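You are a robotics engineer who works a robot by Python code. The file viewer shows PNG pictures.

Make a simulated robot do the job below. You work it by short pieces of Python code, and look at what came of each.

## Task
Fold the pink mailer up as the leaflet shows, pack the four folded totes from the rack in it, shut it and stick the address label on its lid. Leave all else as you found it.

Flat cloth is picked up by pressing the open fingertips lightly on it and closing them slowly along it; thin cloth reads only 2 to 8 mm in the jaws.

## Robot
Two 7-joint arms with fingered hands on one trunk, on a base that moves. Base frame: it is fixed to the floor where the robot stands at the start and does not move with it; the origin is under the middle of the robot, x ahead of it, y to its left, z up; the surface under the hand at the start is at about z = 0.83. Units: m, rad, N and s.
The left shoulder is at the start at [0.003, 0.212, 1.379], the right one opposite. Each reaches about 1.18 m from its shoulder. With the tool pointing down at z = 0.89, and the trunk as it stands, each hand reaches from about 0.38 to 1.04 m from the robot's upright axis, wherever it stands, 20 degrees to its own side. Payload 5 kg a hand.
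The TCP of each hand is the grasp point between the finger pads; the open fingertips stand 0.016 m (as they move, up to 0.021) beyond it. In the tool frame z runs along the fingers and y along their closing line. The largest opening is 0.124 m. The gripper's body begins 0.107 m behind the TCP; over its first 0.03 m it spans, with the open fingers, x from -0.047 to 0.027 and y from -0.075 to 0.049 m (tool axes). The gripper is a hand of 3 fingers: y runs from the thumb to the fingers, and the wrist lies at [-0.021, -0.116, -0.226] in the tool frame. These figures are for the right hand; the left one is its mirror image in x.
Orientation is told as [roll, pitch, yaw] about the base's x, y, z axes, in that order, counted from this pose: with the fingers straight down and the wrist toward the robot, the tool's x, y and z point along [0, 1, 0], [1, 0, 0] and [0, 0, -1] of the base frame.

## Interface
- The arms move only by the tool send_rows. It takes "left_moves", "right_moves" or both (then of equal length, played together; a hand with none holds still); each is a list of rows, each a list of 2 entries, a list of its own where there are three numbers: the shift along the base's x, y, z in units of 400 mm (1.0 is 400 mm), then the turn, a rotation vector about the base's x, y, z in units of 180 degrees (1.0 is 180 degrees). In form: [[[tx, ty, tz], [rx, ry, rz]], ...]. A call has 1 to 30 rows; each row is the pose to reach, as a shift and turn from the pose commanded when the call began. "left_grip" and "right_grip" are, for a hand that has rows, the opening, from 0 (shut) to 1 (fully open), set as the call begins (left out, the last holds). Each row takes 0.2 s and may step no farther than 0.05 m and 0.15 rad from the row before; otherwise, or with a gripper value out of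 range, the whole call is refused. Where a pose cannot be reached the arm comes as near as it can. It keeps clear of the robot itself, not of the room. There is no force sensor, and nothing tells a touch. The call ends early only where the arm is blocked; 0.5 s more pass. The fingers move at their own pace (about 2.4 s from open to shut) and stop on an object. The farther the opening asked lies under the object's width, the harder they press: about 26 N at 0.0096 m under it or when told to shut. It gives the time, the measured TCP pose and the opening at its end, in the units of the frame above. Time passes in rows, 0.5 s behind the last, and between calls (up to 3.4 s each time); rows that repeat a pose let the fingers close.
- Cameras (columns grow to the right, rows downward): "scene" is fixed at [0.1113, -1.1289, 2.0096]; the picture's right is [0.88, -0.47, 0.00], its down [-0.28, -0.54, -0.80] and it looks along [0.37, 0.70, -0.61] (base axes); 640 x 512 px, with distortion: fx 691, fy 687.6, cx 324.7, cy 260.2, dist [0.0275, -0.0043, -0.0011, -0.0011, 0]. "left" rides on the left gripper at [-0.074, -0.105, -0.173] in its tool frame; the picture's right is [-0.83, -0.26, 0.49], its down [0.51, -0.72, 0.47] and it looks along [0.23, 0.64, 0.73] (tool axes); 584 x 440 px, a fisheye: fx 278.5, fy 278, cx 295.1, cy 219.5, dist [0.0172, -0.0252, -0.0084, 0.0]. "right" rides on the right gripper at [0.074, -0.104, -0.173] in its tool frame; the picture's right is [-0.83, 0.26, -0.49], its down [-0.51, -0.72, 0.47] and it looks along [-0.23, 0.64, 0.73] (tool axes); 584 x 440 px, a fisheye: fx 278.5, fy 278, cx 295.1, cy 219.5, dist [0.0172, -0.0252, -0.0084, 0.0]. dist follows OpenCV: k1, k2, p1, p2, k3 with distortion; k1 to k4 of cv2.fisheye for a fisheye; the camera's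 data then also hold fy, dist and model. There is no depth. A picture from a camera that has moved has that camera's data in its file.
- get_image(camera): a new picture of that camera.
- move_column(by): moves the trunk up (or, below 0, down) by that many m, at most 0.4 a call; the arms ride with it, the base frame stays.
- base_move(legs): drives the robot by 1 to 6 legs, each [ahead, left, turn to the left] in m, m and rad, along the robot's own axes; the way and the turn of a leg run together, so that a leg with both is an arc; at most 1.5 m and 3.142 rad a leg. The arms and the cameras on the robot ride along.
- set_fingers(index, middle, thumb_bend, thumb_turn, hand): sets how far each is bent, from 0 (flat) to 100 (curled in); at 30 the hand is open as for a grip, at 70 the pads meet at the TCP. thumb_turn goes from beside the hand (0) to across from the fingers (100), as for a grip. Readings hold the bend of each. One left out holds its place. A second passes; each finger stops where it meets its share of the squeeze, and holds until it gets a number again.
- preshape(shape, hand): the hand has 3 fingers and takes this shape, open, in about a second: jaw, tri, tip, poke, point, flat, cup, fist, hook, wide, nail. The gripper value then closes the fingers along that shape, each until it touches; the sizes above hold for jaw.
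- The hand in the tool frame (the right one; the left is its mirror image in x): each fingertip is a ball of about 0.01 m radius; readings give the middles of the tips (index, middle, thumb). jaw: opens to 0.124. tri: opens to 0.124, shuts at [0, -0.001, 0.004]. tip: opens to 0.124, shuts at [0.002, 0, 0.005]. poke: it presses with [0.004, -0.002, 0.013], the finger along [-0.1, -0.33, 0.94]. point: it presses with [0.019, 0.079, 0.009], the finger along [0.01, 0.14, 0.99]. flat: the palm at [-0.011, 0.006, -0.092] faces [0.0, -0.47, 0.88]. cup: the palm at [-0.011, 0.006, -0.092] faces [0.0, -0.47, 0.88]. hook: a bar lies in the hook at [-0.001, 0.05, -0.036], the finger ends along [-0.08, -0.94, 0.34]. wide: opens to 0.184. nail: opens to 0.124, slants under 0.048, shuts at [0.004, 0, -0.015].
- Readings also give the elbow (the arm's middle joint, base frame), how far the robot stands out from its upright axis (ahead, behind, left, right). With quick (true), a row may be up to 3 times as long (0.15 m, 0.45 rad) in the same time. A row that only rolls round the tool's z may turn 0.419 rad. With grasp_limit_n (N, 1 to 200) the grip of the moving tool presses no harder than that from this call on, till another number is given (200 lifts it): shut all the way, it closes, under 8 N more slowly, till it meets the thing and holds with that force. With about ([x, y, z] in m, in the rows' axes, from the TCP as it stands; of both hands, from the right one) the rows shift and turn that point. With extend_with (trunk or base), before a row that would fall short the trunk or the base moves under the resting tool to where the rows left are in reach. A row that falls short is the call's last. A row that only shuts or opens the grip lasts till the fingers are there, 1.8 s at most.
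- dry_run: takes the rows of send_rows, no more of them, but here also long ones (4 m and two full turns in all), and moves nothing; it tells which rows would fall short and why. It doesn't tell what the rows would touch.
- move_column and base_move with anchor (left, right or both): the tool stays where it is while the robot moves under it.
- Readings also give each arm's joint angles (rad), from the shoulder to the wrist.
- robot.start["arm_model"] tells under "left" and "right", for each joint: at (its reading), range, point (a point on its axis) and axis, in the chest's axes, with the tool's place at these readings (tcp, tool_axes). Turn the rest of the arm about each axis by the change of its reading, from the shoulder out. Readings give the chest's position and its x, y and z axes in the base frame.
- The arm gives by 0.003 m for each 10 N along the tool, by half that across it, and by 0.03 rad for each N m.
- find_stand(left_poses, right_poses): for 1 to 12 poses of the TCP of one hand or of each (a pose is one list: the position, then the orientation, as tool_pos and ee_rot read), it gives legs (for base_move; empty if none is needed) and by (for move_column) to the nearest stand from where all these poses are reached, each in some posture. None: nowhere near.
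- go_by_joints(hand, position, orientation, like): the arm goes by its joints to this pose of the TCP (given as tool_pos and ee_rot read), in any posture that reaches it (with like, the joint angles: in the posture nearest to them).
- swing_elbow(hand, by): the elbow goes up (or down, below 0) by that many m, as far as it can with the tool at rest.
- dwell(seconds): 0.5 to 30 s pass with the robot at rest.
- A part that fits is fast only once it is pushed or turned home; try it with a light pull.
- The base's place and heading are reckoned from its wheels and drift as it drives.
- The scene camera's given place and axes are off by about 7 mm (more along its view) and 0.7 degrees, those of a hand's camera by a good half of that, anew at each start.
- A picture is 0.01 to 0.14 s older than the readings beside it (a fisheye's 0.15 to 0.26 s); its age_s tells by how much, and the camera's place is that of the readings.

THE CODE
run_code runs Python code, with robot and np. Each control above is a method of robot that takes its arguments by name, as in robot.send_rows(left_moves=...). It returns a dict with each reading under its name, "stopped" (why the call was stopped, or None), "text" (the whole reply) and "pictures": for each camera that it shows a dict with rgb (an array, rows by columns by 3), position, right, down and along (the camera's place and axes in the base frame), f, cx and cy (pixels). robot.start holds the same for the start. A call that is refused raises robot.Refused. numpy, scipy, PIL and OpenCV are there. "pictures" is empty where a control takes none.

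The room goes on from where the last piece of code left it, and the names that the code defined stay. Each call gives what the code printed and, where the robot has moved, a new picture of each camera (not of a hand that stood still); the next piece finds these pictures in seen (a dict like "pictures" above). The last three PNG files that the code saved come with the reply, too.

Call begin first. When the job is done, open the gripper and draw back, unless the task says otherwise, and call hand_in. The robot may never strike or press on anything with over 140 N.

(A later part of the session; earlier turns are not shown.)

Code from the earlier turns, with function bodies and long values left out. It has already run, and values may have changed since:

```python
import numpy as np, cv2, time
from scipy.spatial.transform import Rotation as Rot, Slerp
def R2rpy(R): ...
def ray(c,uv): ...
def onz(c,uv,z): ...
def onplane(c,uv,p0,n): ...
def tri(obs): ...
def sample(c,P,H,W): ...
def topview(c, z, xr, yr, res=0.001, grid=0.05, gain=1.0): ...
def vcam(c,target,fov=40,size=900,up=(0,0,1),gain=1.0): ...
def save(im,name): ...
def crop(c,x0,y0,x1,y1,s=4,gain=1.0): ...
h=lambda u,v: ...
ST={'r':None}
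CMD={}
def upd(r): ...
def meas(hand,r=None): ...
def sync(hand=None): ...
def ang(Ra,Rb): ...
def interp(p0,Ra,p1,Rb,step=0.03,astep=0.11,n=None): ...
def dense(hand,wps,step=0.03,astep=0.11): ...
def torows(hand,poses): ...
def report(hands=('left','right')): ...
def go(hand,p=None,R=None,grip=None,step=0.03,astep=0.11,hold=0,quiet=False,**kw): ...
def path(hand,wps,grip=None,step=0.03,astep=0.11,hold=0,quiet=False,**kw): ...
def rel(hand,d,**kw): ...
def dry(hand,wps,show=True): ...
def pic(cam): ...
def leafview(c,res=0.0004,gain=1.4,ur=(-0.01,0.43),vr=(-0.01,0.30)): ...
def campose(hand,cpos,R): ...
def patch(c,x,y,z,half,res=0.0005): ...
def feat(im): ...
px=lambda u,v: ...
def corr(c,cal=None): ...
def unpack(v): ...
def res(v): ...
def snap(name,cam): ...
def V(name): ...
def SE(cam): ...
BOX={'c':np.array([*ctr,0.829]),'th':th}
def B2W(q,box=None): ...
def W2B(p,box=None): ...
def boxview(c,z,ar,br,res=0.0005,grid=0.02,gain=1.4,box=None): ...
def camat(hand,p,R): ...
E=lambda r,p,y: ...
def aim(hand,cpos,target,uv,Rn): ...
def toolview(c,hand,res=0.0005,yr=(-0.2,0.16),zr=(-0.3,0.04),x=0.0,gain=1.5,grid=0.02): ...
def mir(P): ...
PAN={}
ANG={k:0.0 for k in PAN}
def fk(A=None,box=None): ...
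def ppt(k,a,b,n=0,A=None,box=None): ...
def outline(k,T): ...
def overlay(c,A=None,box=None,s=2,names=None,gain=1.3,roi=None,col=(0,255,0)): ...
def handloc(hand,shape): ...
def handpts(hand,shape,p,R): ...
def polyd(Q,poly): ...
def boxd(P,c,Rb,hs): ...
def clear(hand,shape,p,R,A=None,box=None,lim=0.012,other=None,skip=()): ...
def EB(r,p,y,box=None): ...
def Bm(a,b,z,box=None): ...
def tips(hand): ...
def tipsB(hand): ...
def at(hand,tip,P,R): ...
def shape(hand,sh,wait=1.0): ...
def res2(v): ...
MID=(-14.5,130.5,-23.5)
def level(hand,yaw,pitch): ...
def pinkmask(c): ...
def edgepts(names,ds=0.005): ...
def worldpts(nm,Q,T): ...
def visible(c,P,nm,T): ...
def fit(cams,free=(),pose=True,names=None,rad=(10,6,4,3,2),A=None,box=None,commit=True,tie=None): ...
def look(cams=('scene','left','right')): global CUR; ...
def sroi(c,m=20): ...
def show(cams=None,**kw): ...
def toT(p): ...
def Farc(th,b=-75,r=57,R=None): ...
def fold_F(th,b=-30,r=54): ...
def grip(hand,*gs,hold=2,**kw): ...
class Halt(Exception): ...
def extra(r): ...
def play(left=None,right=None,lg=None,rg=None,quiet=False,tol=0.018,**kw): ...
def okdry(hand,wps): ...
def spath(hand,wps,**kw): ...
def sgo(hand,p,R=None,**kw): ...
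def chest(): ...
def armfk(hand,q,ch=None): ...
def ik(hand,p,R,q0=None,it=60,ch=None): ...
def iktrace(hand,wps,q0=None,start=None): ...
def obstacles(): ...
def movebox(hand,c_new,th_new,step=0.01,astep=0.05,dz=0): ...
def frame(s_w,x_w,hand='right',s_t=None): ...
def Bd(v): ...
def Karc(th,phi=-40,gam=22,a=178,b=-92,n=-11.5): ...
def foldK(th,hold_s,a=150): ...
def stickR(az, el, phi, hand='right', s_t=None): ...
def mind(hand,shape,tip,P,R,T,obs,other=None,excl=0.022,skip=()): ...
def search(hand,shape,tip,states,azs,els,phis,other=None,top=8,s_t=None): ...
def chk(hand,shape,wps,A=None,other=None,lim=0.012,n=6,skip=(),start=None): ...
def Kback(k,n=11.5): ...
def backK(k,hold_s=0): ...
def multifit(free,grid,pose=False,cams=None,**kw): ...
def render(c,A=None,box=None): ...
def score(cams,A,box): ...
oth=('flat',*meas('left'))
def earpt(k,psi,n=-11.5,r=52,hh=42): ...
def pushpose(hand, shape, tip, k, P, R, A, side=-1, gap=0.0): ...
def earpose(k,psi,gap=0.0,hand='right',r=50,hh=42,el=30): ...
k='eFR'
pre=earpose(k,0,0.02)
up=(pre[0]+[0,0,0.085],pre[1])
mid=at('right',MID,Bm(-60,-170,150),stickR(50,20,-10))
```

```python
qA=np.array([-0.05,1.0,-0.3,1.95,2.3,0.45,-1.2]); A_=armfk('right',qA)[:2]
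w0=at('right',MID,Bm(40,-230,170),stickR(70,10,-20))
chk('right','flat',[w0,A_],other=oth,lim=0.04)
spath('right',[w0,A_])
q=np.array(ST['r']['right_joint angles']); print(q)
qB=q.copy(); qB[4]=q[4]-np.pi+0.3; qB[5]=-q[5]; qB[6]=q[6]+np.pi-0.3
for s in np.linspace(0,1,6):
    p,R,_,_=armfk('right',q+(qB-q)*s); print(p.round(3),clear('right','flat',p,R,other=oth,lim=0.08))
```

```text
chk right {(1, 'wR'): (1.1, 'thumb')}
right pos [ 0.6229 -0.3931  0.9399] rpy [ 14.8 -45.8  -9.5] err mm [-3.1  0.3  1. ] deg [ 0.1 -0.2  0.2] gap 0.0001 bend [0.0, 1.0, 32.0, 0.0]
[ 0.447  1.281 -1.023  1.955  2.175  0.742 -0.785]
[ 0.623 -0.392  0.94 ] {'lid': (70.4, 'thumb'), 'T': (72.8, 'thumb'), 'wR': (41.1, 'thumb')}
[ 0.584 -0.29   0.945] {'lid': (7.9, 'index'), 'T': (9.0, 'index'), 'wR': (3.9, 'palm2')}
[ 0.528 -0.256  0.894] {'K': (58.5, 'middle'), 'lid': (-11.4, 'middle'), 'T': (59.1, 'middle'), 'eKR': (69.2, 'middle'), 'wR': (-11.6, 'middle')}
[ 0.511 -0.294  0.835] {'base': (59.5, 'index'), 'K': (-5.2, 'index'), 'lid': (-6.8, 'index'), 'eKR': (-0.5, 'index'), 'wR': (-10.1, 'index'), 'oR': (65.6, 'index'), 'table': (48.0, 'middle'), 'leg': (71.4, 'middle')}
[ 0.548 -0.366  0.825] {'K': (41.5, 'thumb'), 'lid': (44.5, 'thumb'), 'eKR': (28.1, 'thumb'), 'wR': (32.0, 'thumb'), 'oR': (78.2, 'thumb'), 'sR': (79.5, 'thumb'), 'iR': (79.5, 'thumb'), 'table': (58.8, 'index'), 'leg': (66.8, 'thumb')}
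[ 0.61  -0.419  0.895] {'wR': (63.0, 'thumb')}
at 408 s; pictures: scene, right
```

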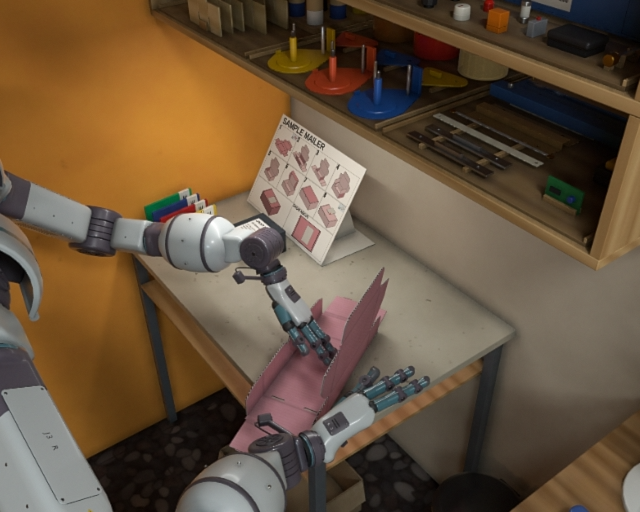

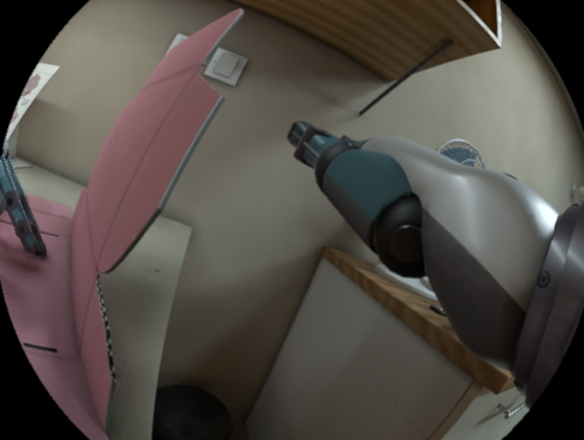

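```python
SHP={'left':'flat','right':'flat'}
def safe(hand,wps,lim=0.006,A=None,skip=(),n=None,**kw):
    o='left' if hand=='right' else 'right'; oth=(SHP[o],*meas(o)); p,R=CMD[hand]; bad={}
    wps=[(np.array(w[0],float),R if w[1] is None else w[1]) for w in wps]
    for i,w in enumerate(wps):
        for q in interp(p,R,*w,0.012,0.06):
            for k,v in clear(hand,SHP[hand],*q,A=A,other=oth,lim=lim,skip=skip).items():
                if k=='other' and v[0]>lim*1000+4: continue
                if (i,k) not in bad or v[0]<bad[i,k][0]: bad[i,k]=v
        p,R=w
    if bad: print('TOO CLOSE',hand,bad); raise Halt()
    return spath(hand,wps,**kw)
def aligned(hand,wrist):
    p,R=CMD[hand]; W=np.array([-0.021,-0.116,-0.226])*([-1,1,1] if hand=='left' else [1,1,1]); q=None
    for _ in range(8):
        p=np.array(wrist)-R@W; q,e,pts=ik(hand,p,R,q); ax=armfk(hand,q)[3]
        R=Rot.from_rotvec(-ax[5]*(q[5]-0.15*np.sign(q[5]))*0.7).as_matrix()@R
    return np.array(wrist)-R@W,R,q
p,R,q=aligned('right',(0.34,-0.58,1.08)); print(p,q.round(2),p+R@np.array(MID)/1000,clear('right','flat',p,R,lim=0.12))
safe('right',[(CMD['right'][0]+[-0.04,-0.07,0.04],None),(p,R)],lim=0.02)
q=np.array(ST['r']['right_joint angles']); print(q)
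qB=q.copy(); qB[4]=q[4]-np.pi; qB[5]=-q[5]; qB[6]=q[6]+np.pi
for s in np.linspace(0,1,6):
    p,R,_,_=armfk('right',q+(qB-q)*s); print(p.round(3),clear('right','flat',p,R,other=oth,lim=0.08))
```

```text
[ 0.50977839 -0.48755487  0.91386092] [ 0.36  1.61 -0.98  1.93  1.96  0.15 -0.31] [ 0.6288021  -0.49598393  0.97348523] {}
right pos [ 0.5062 -0.4895  0.9164] rpy [ 14.2 -18.6   5.5] err mm [-3.6 -1.9  2.5] deg [ 0.  -0.1  0. ] gap 0.0001 bend [0.0, 1.0, 32.0, 0.0]
[ 0.382  1.616 -1.011  1.937  1.894  0.161 -0.248]
[ 0.505 -0.49   0.914] {}
[ 0.488 -0.472  0.909] {}
[ 0.475 -0.474  0.896] {}
[ 0.475 -0.487  0.89 ] {}
[ 0.49  -0.497  0.896] {}
[ 0.505 -0.49   0.914] {}
at 410 s; pictures: scene, right
```

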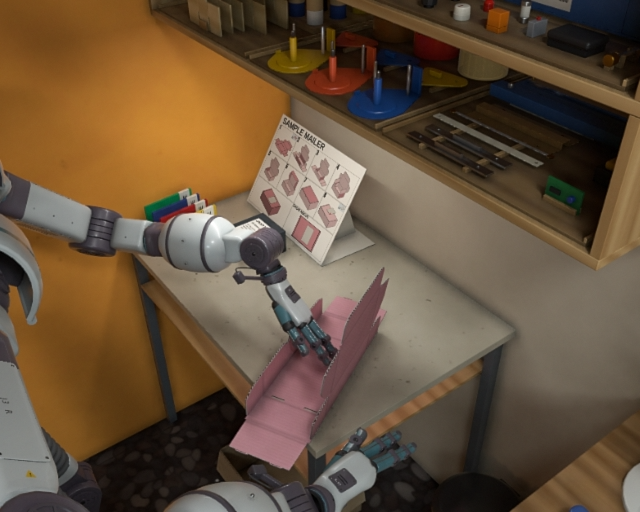

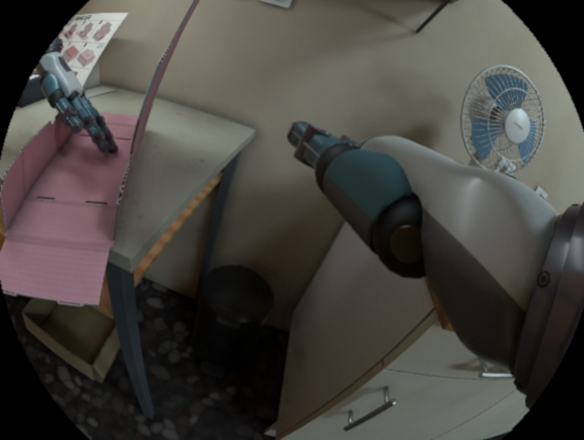

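```python
q=np.array(ST['r']['right_joint angles']); qB=np.array([0.2,1.15,-0.6,1.95,0.1,-0.75,1.2])
for s in np.linspace(0,1,6):
    p,R,pts,_=armfk('right',q+(qB-q)*s); print(p.round(3),np.degrees(R2rpy(R)).round(0),pts[5].round(2),clear('right','flat',p,R,other=oth,lim=0.08))
```

```text
[ 0.505 -0.49   0.914] [ 14. -19.   5.] [ 0.34 -0.58  1.08] {}
[ 0.496 -0.427  0.887] [ 17. -14.  13.] [ 0.36 -0.55  1.06] {'wR': (65.8, 'thumb')}
[ 0.493 -0.395  0.858] [15. -8. 16.] [ 0.38 -0.51  1.05] {'eKR': (54.6, 'thumb'), 'wR': (39.0, 'thumb'), 'table': (79.0, 'index')}
[ 0.507 -0.388  0.835] [10. -5. 14.] [ 0.39 -0.48  1.04] {'K': (63.4, 'thumb'), 'lid': (68.9, 'thumb'), 'eKR': (34.4, 'thumb'), 'wR': (42.0, 'thumb'), 'oR': (79.9, 'thumb'), 'table': (52.2, 'index'), 'leg': (66.2, 'index')}
[ 0.539 -0.399  0.827] [ 4. -7.  6.] [ 0.4  -0.45  1.03] {'K': (72.2, 'thumb'), 'lid': (75.8, 'thumb'), 'eKR': (53.6, 'thumb'), 'wR': (58.7, 'thumb'), 'table': (62.7, 'thumb'), 'leg': (67.1, 'thumb')}
[ 0.581 -0.423  0.842] [ -1. -15.  -6.] [ 0.41 -0.42  1.03] {'wR': (72.8, 'thumb')}
at 410 s; pictures: none, as the robot has not moved
```

```python
def byjoints(hand,qB,lim=0.05):
    o='left' if hand=='right' else 'right'; q=np.array(ST['r'][hand+'_joint angles']); bad=[]
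    for s in np.linspace(0,1,9):
        p,R,pts,_=armfk(hand,q+(np.array(qB)-q)*s); c=clear(hand,SHP[hand],p,R,other=(SHP[o],*meas(o)),lim=lim)
        if c: bad.append((round(s,2),c))
    print('to',p.round(3),np.degrees(R2rpy(R)).round(0),bad)
    if bad: raise Halt()
    r=upd(robot.go_by_joints(hand=hand,position=p.tolist(),orientation=R2rpy(R).tolist(),like=list(map(float,qB)))); print(extra(r),r['stopped'],r[hand+'_joint angles'])
    CMD[hand]=(p,R); report([hand])
    if np.linalg.norm(meas(hand)[0]-p)>0.01: sync(hand)
byjoints('right',[0.05,1.3,-0.55,1.95,0.3,-0.6,1.1],0.06)
```

```text
to [ 0.511 -0.465  0.815] [-0. -6. -1.] [(np.float64(0.62), {'eKR': (56.4, 'thumb')})]
Traceback (most recent call last):
  File "code55", line 12, in <module>
    byjoints('right',[0.05,1.3,-0.55,1.95,0.3,-0.6,1.1],0.06)
    ~~~~~~~~^^^^^^^^^^^^^^^^^^^^^^^^^^^^^^^^^^^^^^^^^^^^^^^^^
  File "code55", line 8, in byjoints
    if bad: raise Halt()
            ^^^^^^^^^^^^
Halt
at 410 s; pictures: none, as the robot has not moved
```

```python
byjoints('right',[0.05,1.3,-0.55,1.95,0.3,-0.6,1.1],0.05)
cs=look(); fit(cs,free=['K','lid','F','wR'],rad=(4,3,2))
def earpose(k,psi,gap=0.0,hand='right',r=None,hh=42,el=30):
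    az={'F':72+0.30*psi,'K':128-0.28*psi}[k[1]]*(1 if k[2]=='R' else -1)
    r=r or (48 if k[1]=='F' else 58)
    return pushpose(hand,'flat',MID,k,earpt(k,psi,r=r,hh=hh),stickR(az,el,0,hand),{k:psi},gap=gap)
k='eFR'
for ps in (0,30,60,90,120):
    w=earpose(k,ps); print(k,ps,clear('right','flat',*w,A={k:ps},other=oth,lim=0.02),(W2B(w[0]+w[1]@np.array(MID)/1000)*1000).round())
pre=earpose(k,0,0.015); up=(pre[0]+[0,0,0.06],pre[1]); mid=at('right',MID,Bm(30,-270,115),stickR(85,25,0))
chk('right','flat',[mid,up,pre],other=oth,lim=0.02); iktrace('right',[mid,up,pre]+[earpose(k,p_) for p_ in (60,120)])
```

```text
to [ 0.511 -0.465  0.815] [-0. -6. -1.] []
[] None [0.024, 1.293, -0.515, 1.953, 0.304, -0.599, 1.087]
right pos [ 0.5121 -0.4648  0.815 ] rpy [ 0.1 -6.5 -1.2] err mm [ 1.1  0.  -0.5] deg [ 0.1 -0.1  0. ] gap 0.0001 bend [0.0, 1.0, 32.0, 0.0]
fit: c [ 0.6244 -0.1253  0.8305] th -54.12 {'K': 84.7, 'lid': -4.0, 'F': 92.4, 'wR': -2.8} n 1832 med px 0.48 shift [-0.   1.2 -0.4]
eFR 0 {'eFR': (0.0, 'middle')} [ -86. -162.   43.]
eFR 30 {'eFR': (0.0, 'middle')} [ -60. -161.   42.]
eFR 60 {'eFR': (-0.0, 'middle')} [ -39. -148.   41.]
eFR 90 {'eFR': (0.0, 'middle')} [ -27. -125.   41.]
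eFR 120 {'F': (11.6, 'index'), 'eFR': (-0.0, 'middle')} [ -28. -100.   41.]
chk right {(2, 'eFR'): (15.0, 'middle')}
  q [-0.38  1.81 -0.68  2.32 -1.19 -0.55  2.34] err 0.000 margin 0.19 elbow [ 0.07 -0.68  1.44] wrist [ 0.18 -0.46  1.07]
  q [-0.21  1.04 -0.62  2.51 -0.17 -1.    0.97] err 0.039 margin 0.00 elbow [-0.05 -0.61  1.12] wrist [ 0.18 -0.24  1.07]
  q [-0.24  0.98 -0.65  2.43 -0.26 -0.89  0.99] err 0.000 margin 0.02 elbow [-0.07 -0.6   1.1 ] wrist [ 0.17 -0.23  1.03]
  q [ 0.    1.28 -0.73  2.26  0.13 -0.44  0.79] err 0.000 margin 0.13 elbow [ 0.01 -0.66  1.22] wrist [ 0.26 -0.35  1.02]
  q [ 0.8   1.31 -1.43  2.05  1.16 -0.22 -0.21] err 0.000 margin 0.35 elbow [ 0.11 -0.66  1.26] wrist [ 0.37 -0.39  1.02]
at 413 s; pictures: scene, right
```

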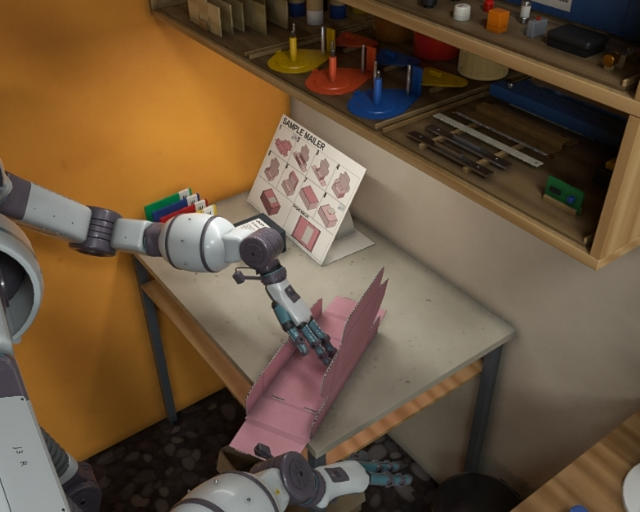

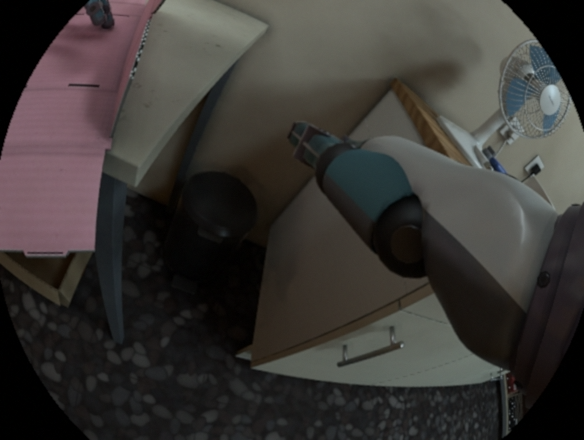

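```python
ANG['wR']=0
def foldear(k,psi,hold_s=3,start=0,back=None,el=22,hand='right',r=None):
    seq=[earpose(k,p_,el=el,hand=hand,r=r) for p_ in np.linspace(start,psi,int((psi-start)/7)+2)]
    seq=dense(hand,seq[:1],0.01)+seq[1:]
    assert okdry(hand,seq[::3][:28]+[seq[-1]])
    play(**{hand:seq+[seq[-1]]},quiet=True)
    cs=look(); ANG[k]=psi; fit(cs,free=[k,k[1]],rad=(8,6,4,3,2))
    if hold_s: upd(robot.dwell(seconds=hold_s))
    back=psi-60 if back is None else back
    play(**{hand:[earpose(k,p_,el=el,hand=hand,r=r) for p_ in np.linspace(psi-5,back,8)]},quiet=True)
    look(); multifit([k],[np.arange(back+5,psi,12)])
k='eKR'; pre=earpose(k,0,0.018,el=22)
safe('right',[at('right',MID,Bm(150,-260,90),stickR(115,22,0)),pre],lim=0.012)
foldear(k,118,3,back=50); show(['scene','left'])
```

```text
right pos [ 0.5109 -0.431   0.8036] rpy [  0.2 -18.9  73.8] err mm [ 1.3  0.8 -1. ] deg [-0.1  0.3 -0. ] gap 0.0001 bend [0.0, 1.0, 32.0, 0.0]
fit: c [ 0.6244 -0.1258  0.8305] th -54.09 {'eKR': 121.2, 'K': 84.2} n 1011 med px 0.93 shift [ 0.1 -0.5  0. ]
score 0.666 {'eKR': 106.4}
score 0.659 {'eKR': 65.1}
score 0.659 {'eKR': 83.2}
at 428 s; pictures: scene, right, o_scene.png, o_left.png
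```

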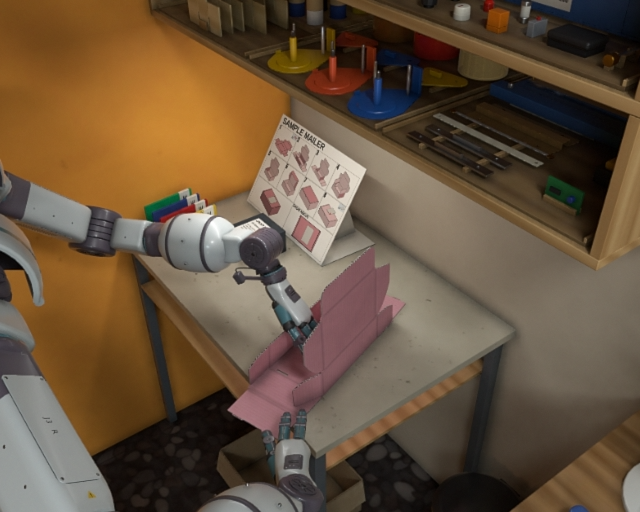

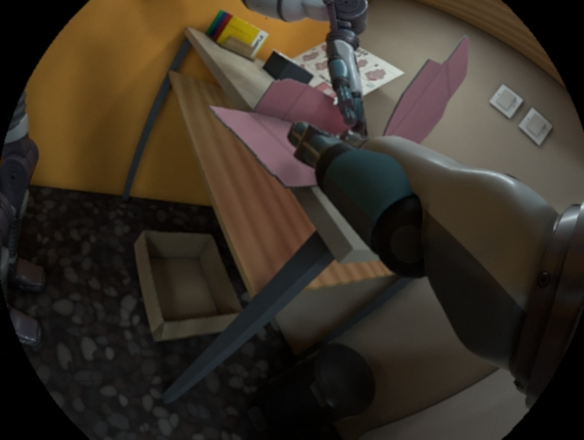

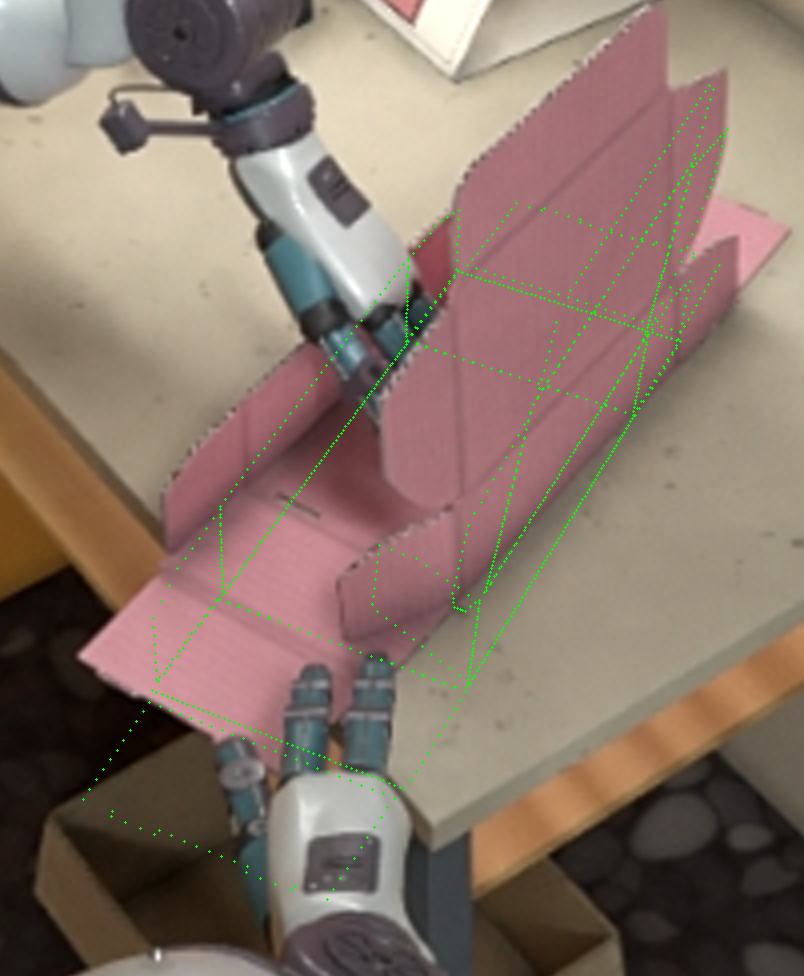

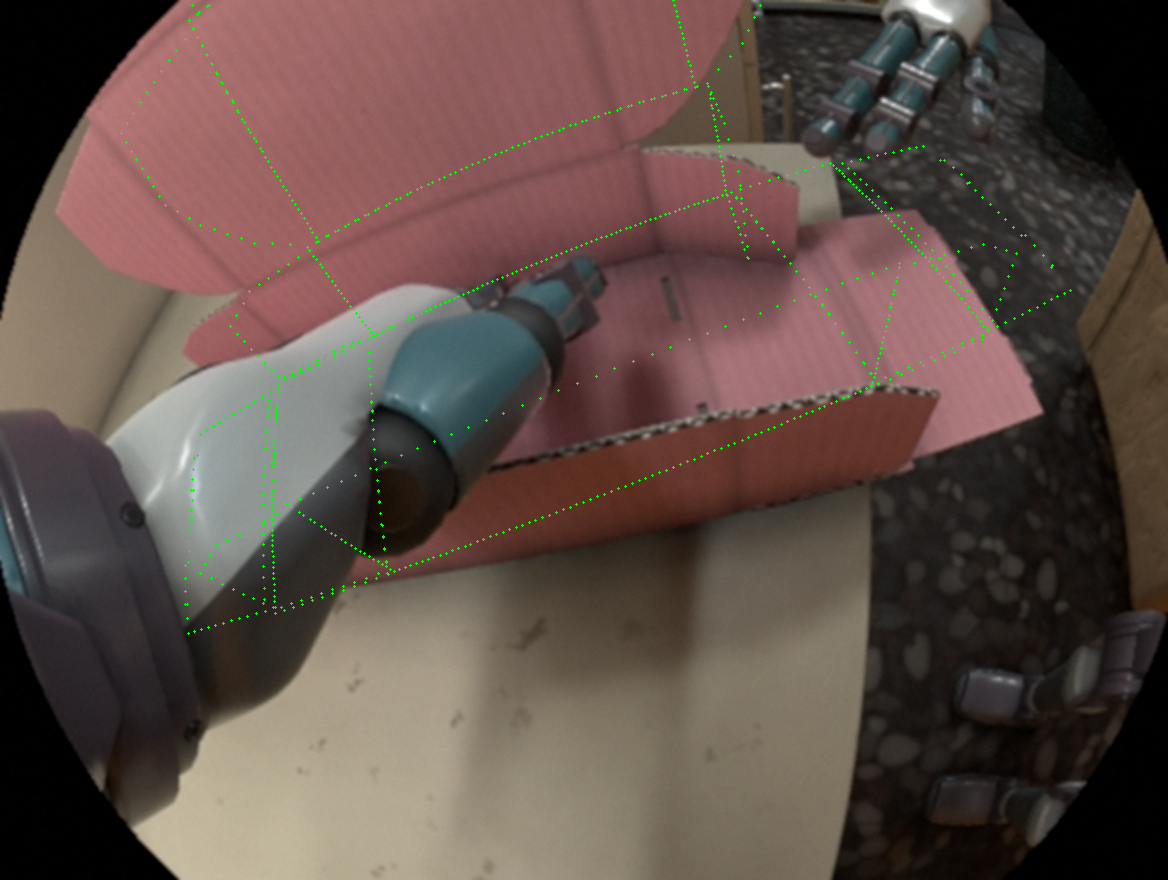

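```python
old=dict(BOX); ANG.update(eKR=25,K=90,lid=0)
s=CUR['scene']; a1=onz(s,[(229,410)],0.8323)[0]; a2=onz(s,[(406,304)],0.8323)[0]; print(a1,a2)
th=np.arctan2(*(a2-a1)[1::-1])-np.arctan2(537,144); BOX['th']=th; BOX['c']=(a1+a2)/2; BOX['c'][2]=0.8305
fit(cs:=list(CUR.values()),free=['eKR','K','lid','F'],rad=(12,9,6,4,3,2)); show(['scene','left'])
print('hold tip now',tipsB('left')[1]); report(['left'])
```

```text
[ 0.40188658 -0.13739585  0.8323    ] [ 0.94275482 -0.02484351  0.8323    ]
fit: c [ 0.6706 -0.0789  0.8305] th -63.53 {'eKR': 26.6, 'K': 93.2, 'lid': -1.1, 'F': 91.6} n 2131 med px 0.47 shift [-1.7  2.3 -0.3]
hold tip now [ 43.8 -10.7   9.2]
left pos [ 0.5846 -0.0294  0.8387] rpy [-13.6   8.1 -53.1] err mm [ 2.6 -3.1  4.5] deg [-1.3 -1.4  0.6] gap 0.0002 bend [0.0, 0.0, 70.0, 0.0]
at 428 s; pictures: o_scene.png, o_left.png
```

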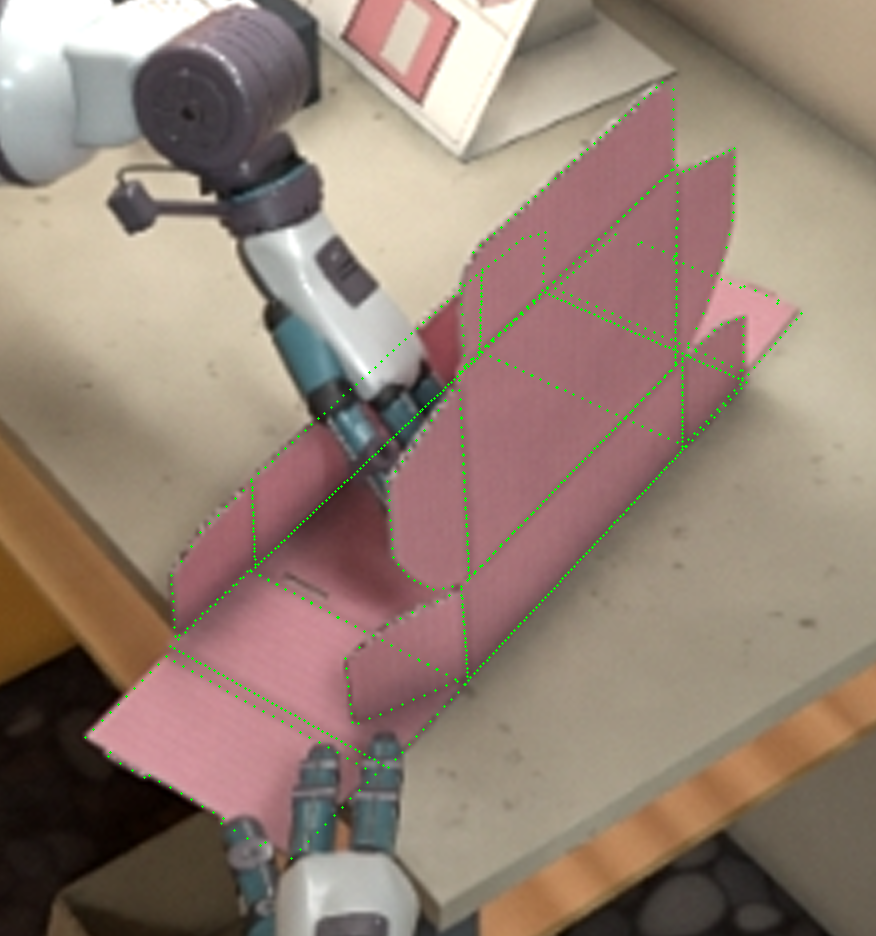

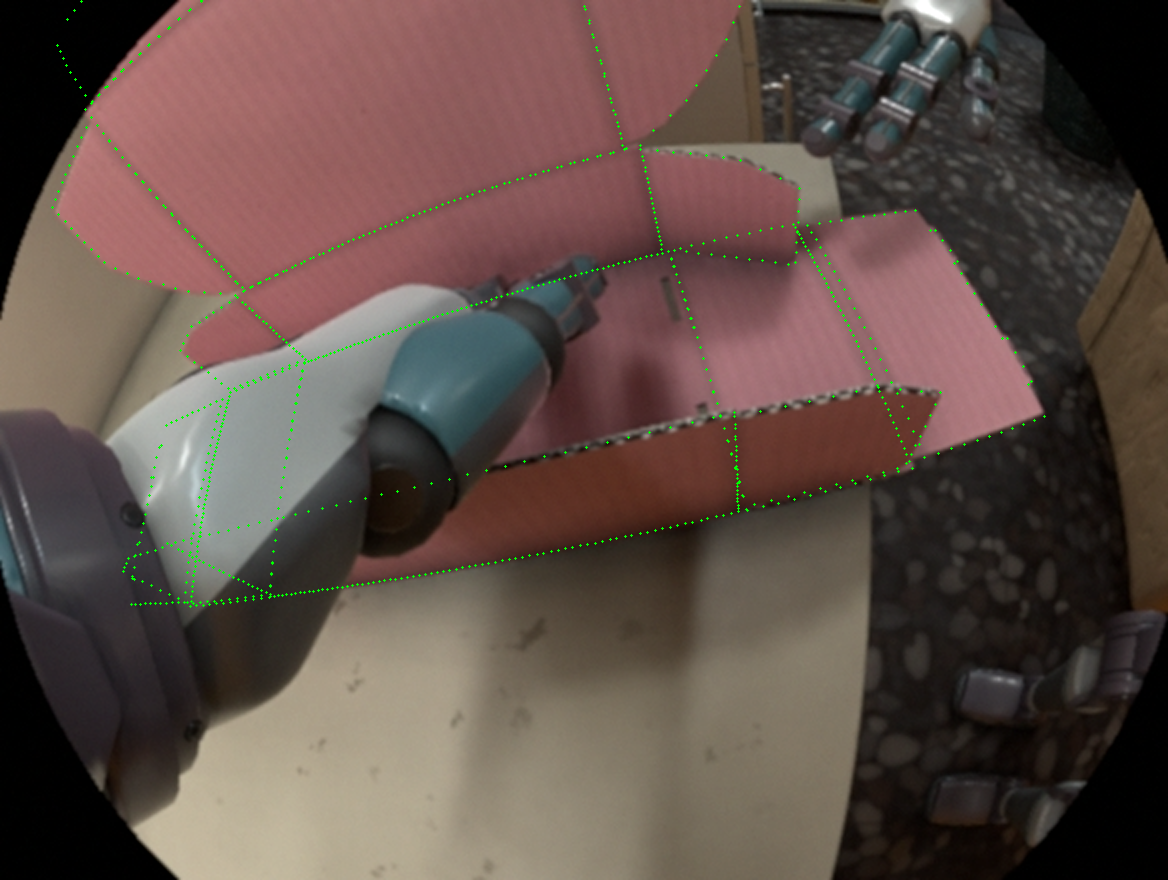

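```python
rel('left',[0,0,0.03],step=0.01,quiet=True)
safe('left',[(CMD['left'][0]+Bd([-0.07,0,0.17]),None)],lim=0.003)
for sh in ('jaw','point'): print(clear('left',sh,*CMD['left'],lim=0.04))
def setshape(hand,sh,model=None):
    shape(hand,sh,1.5); SHP[hand]=model or sh
setshape('left','jaw')
cs=look(); fit(cs,free=['eKR','K','lid','F'],rad=(6,4,3,2))
Rh=EB(0,-0.3,-58)
print(clear('left','jaw',Bm(-6,20,12),Rh,lim=0.03)); iktrace('left',[(Bm(-15,20,130),Rh),(Bm(-6,20,12),Rh)])
safe('left',[(Bm(-15,20,130),Rh),(Bm(-6,20,30),Rh)],lim=0.003)
def press(hand,w,n=1):
    go(hand,*w,step=0.004,hold=n); print(tipsB(hand),ST['r'][hand+'_bend'])
press('left',(Bm(-6,20,8.5),Rh))
```

```text
left pos [0.5501 0.0354 1.0339] rpy [-14.   10.1 -53.5] err mm [-0.7 -0.9 -0.3] deg [0.1 0.  0.2] gap 0.0002 bend [0.0, 0.0, 70.0, 0.0]
{}
{}
left jaw [30.0, 30.0, 29.0, 98.0] [[-0.009, 0.0723, 0.0042], [0.0149, 0.0722, 0.004], [0.0006, -0.0721, 0.0023]]
fit: c [ 0.6688 -0.0775  0.8305] th -63.72 {'eKR': 26.1, 'K': 92.0, 'lid': 0.6, 'F': 91.6} n 2379 med px 0.47 shift [-1.9  1.4 -0.2]
{'base': (-4.4, 'middle'), 'F': (21.2, 'thumb'), 'K': (16.1, 'middle'), 'lid': (17.3, 'middle'), 'oL': (27.1, 'thumb'), 'table': (-2.6, 'middle')}
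  q [ 1.1   0.24 -0.94  1.2   1.51 -1.61 -1.35] err 0.000 margin 0.40 elbow [0.41 0.3  1.14] wrist [0.76 0.03 1.19]
  q [ 1.04  0.18 -0.98  1.    1.45 -1.5  -1.52] err 0.000 margin 0.44 elbow [0.39 0.27 1.11] wrist [0.76 0.02 1.07]
left pos [ 0.684  -0.0622  0.861 ] rpy [-1.000e-01 -4.000e-01 -1.216e+02] err mm [-0.   1.1  0.5] deg [-0.1  0.1  0.1] gap 0.1188 bend [30.0, 30.0, 29.0, 98.0]
left pos [ 0.6837 -0.0648  0.8463] rpy [   0.3   -1.7 -121.6] err mm [-0.3 -1.5  7.3] deg [-1.3  0.4  0.1] gap 0.1186 bend [30.0, 31.0, 33.0, 97.0]
[[ 26.1 -47.1  13.6]
 [ 46.  -33.8  13.3]
 [-43.4  80.3  12.1]] [30.0, 31.0, 33.0, 97.0]
at 438 s; pictures: scene, left
```

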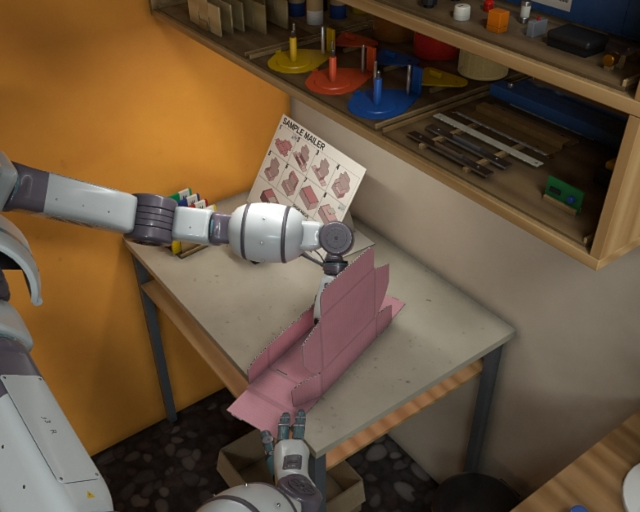

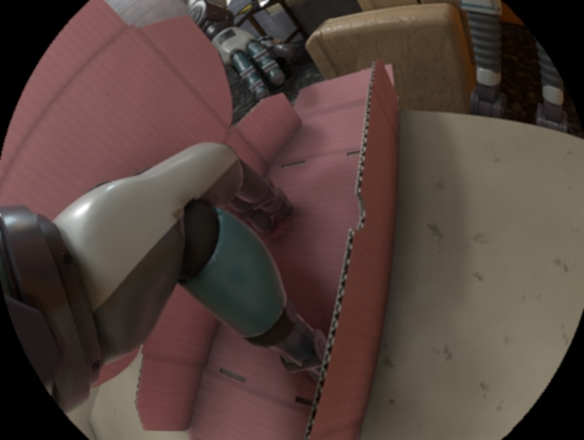

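```python
k='eKR'
def ep(k,psi,gap=0.0,hand='right'): return earpose(k,psi,gap,hand,r=53,hh=34,el=24)
def earto(k,p0,p1,hand='right'):
    seq=[ep(k,p_,0,hand) for p_ in np.linspace(p0,p1,int(abs(p1-p0)/6)+2)]; seq=dense(hand,seq[:1],0.01)+seq[1:]
    assert okdry(hand,seq[::3][:28]+[seq[-1]])
    play(**{hand:seq+[seq[-1]]},quiet=True)
safe('right',[ep(k,20,0.015)],lim=0.004)
earto(k,20,55); cs=look(); ANG[k]=52; fit(cs,free=[k,'K','lid'],rad=(10,8,6,4,3,2)); report(); show(['left'])
```

```text
right pos [ 0.4759 -0.3255  0.8042] rpy [ -0.1 -16.8  58.7] err mm [-0.6 -0.1 -0.8] deg [-0.2  0.1 -0. ] gap 0.1189 bend [0.0, 0.0, 32.0, 0.0]
fit: c [ 0.6677 -0.0786  0.8305] th -63.72 {'eKR': 56.6, 'K': 92.2, 'lid': -0.2} n 2287 med px 0.48 shift [-1.  -1.1  0. ]
left pos [ 0.6854 -0.0639  0.8469] rpy [   0.4   -1.5 -122. ] err mm [ 1.4 -0.6  7.9] deg [-1.2  0.3 -0.3] gap 0.1148 bend [30.0, 30.0, 36.0, 97.0]
right pos [ 0.4588 -0.2588  0.8034] rpy [  0.1 -17.2  48.8] err mm [-0.7  0.   0.1] deg [ 0.2 -0.  -0. ] gap 0.1189 bend [0.0, 0.0, 32.0, 0.0]
at 442 s; pictures: scene, right, left, o_left.png
```

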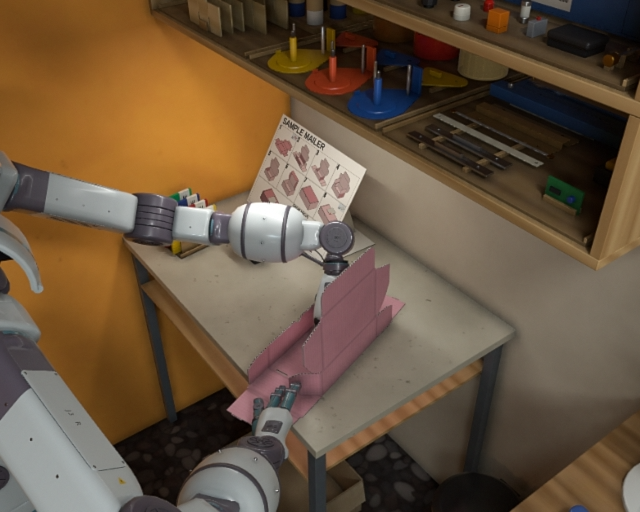

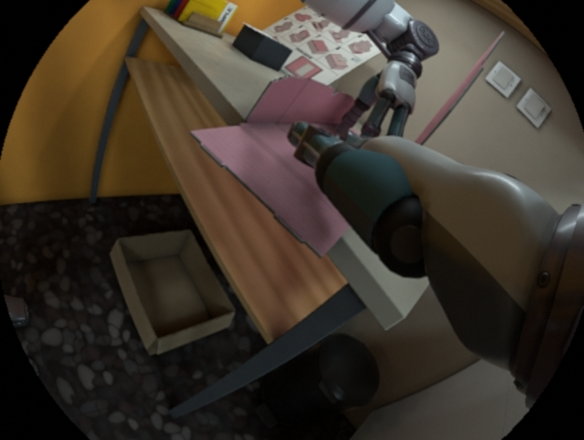

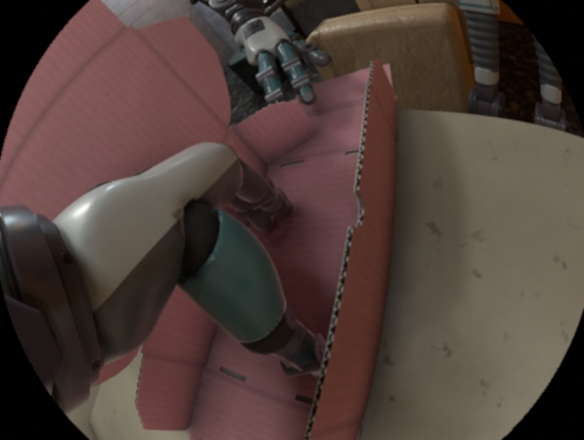

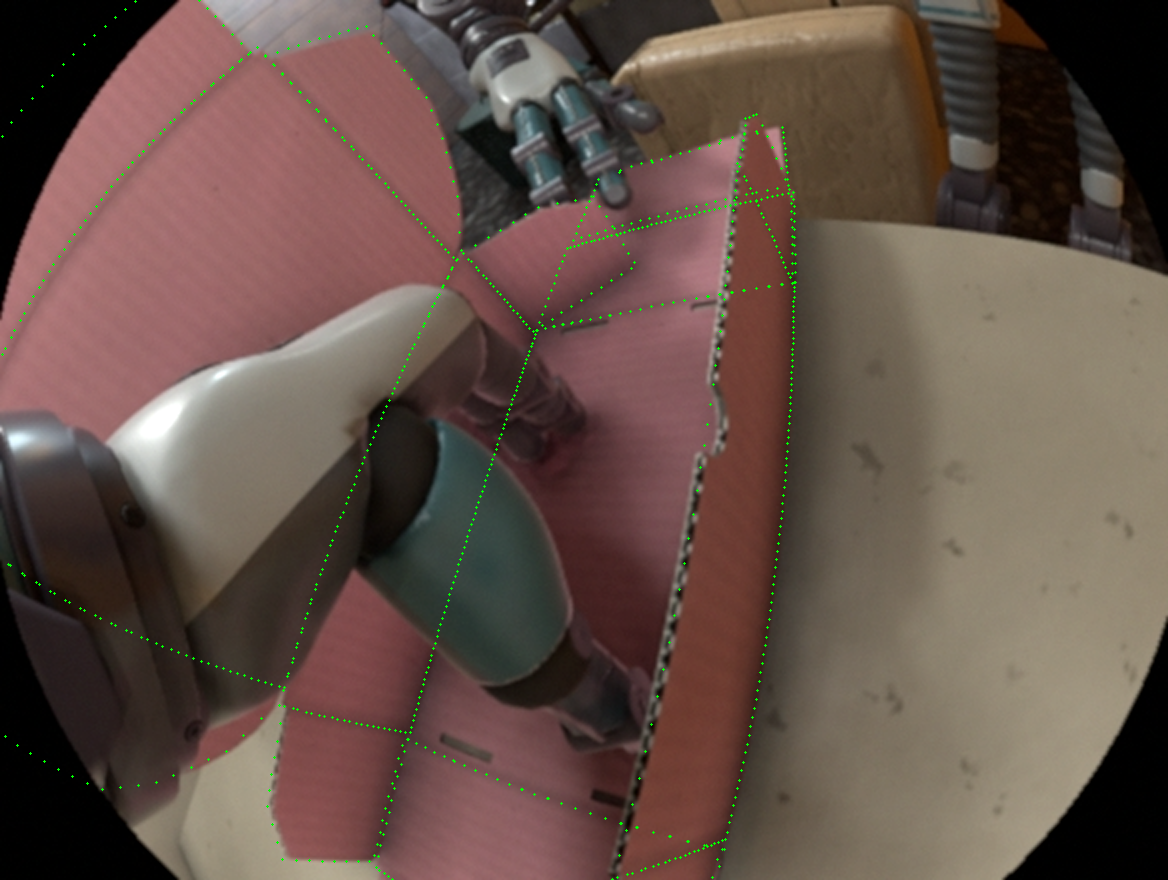

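```python
def guard(free,maxshift=0.006):
    c0=BOX['c'].copy(); t0=BOX['th']; cs=look(); fit(cs,free=free,rad=(10,8,6,4,3,2))
    if np.linalg.norm(BOX['c']-c0)>maxshift or abs(BOX['th']-t0)>0.035: print('box moved'); show(); raise Halt()
earto(k,55,85); ANG[k]=85; guard([k,'K','lid']); report(['right'])
earto(k,85,115); ANG[k]=115; guard([k,'K','lid']); report(['right'])
save(overlay(CUR['left'],roi=(150,40,450,260),s=4),'a')
earto(k,112,60); look(); multifit([k],[(70,80,90,100)]); save(overlay(CUR['left'],roi=(150,40,450,260),s=4),'b'); show(['scene'])
```

```text
fit: c [ 0.6679 -0.0786  0.8305] th -63.86 {'eKR': 87.3, 'K': 92.8, 'lid': -0.7} n 2344 med px 0.49 shift [ 0.2 -0.  -0.1]
right pos [ 0.4623 -0.223   0.802 ] rpy [ -0.2 -17.   40.6] err mm [-0.4 -0.6 -0.6] deg [-0.2 -0.1  0. ] gap 0.1189 bend [0.0, 0.0, 32.0, 0.0]
fit: c [ 0.6685 -0.0789  0.8305] th -63.94 {'eKR': 118.9, 'K': 91.9, 'lid': -0.4} n 2305 med px 0.49 shift [ 0.6 -0.3 -0.1]
right pos [ 0.4797 -0.1929  0.802 ] rpy [ -0.5 -17.1  32. ] err mm [ 0.9  0.7 -0. ] deg [-0.4 -0.3 -0.1] gap 0.1189 bend [0.0, 1.0, 32.0, 0.0]
score 1.680 {'eKR': 85.1}
score 1.680 {'eKR': 85.2}
score 1.680 {'eKR': 85.3}
at 456 s; pictures: scene, right, a.png, b.png, o_scene.png
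```

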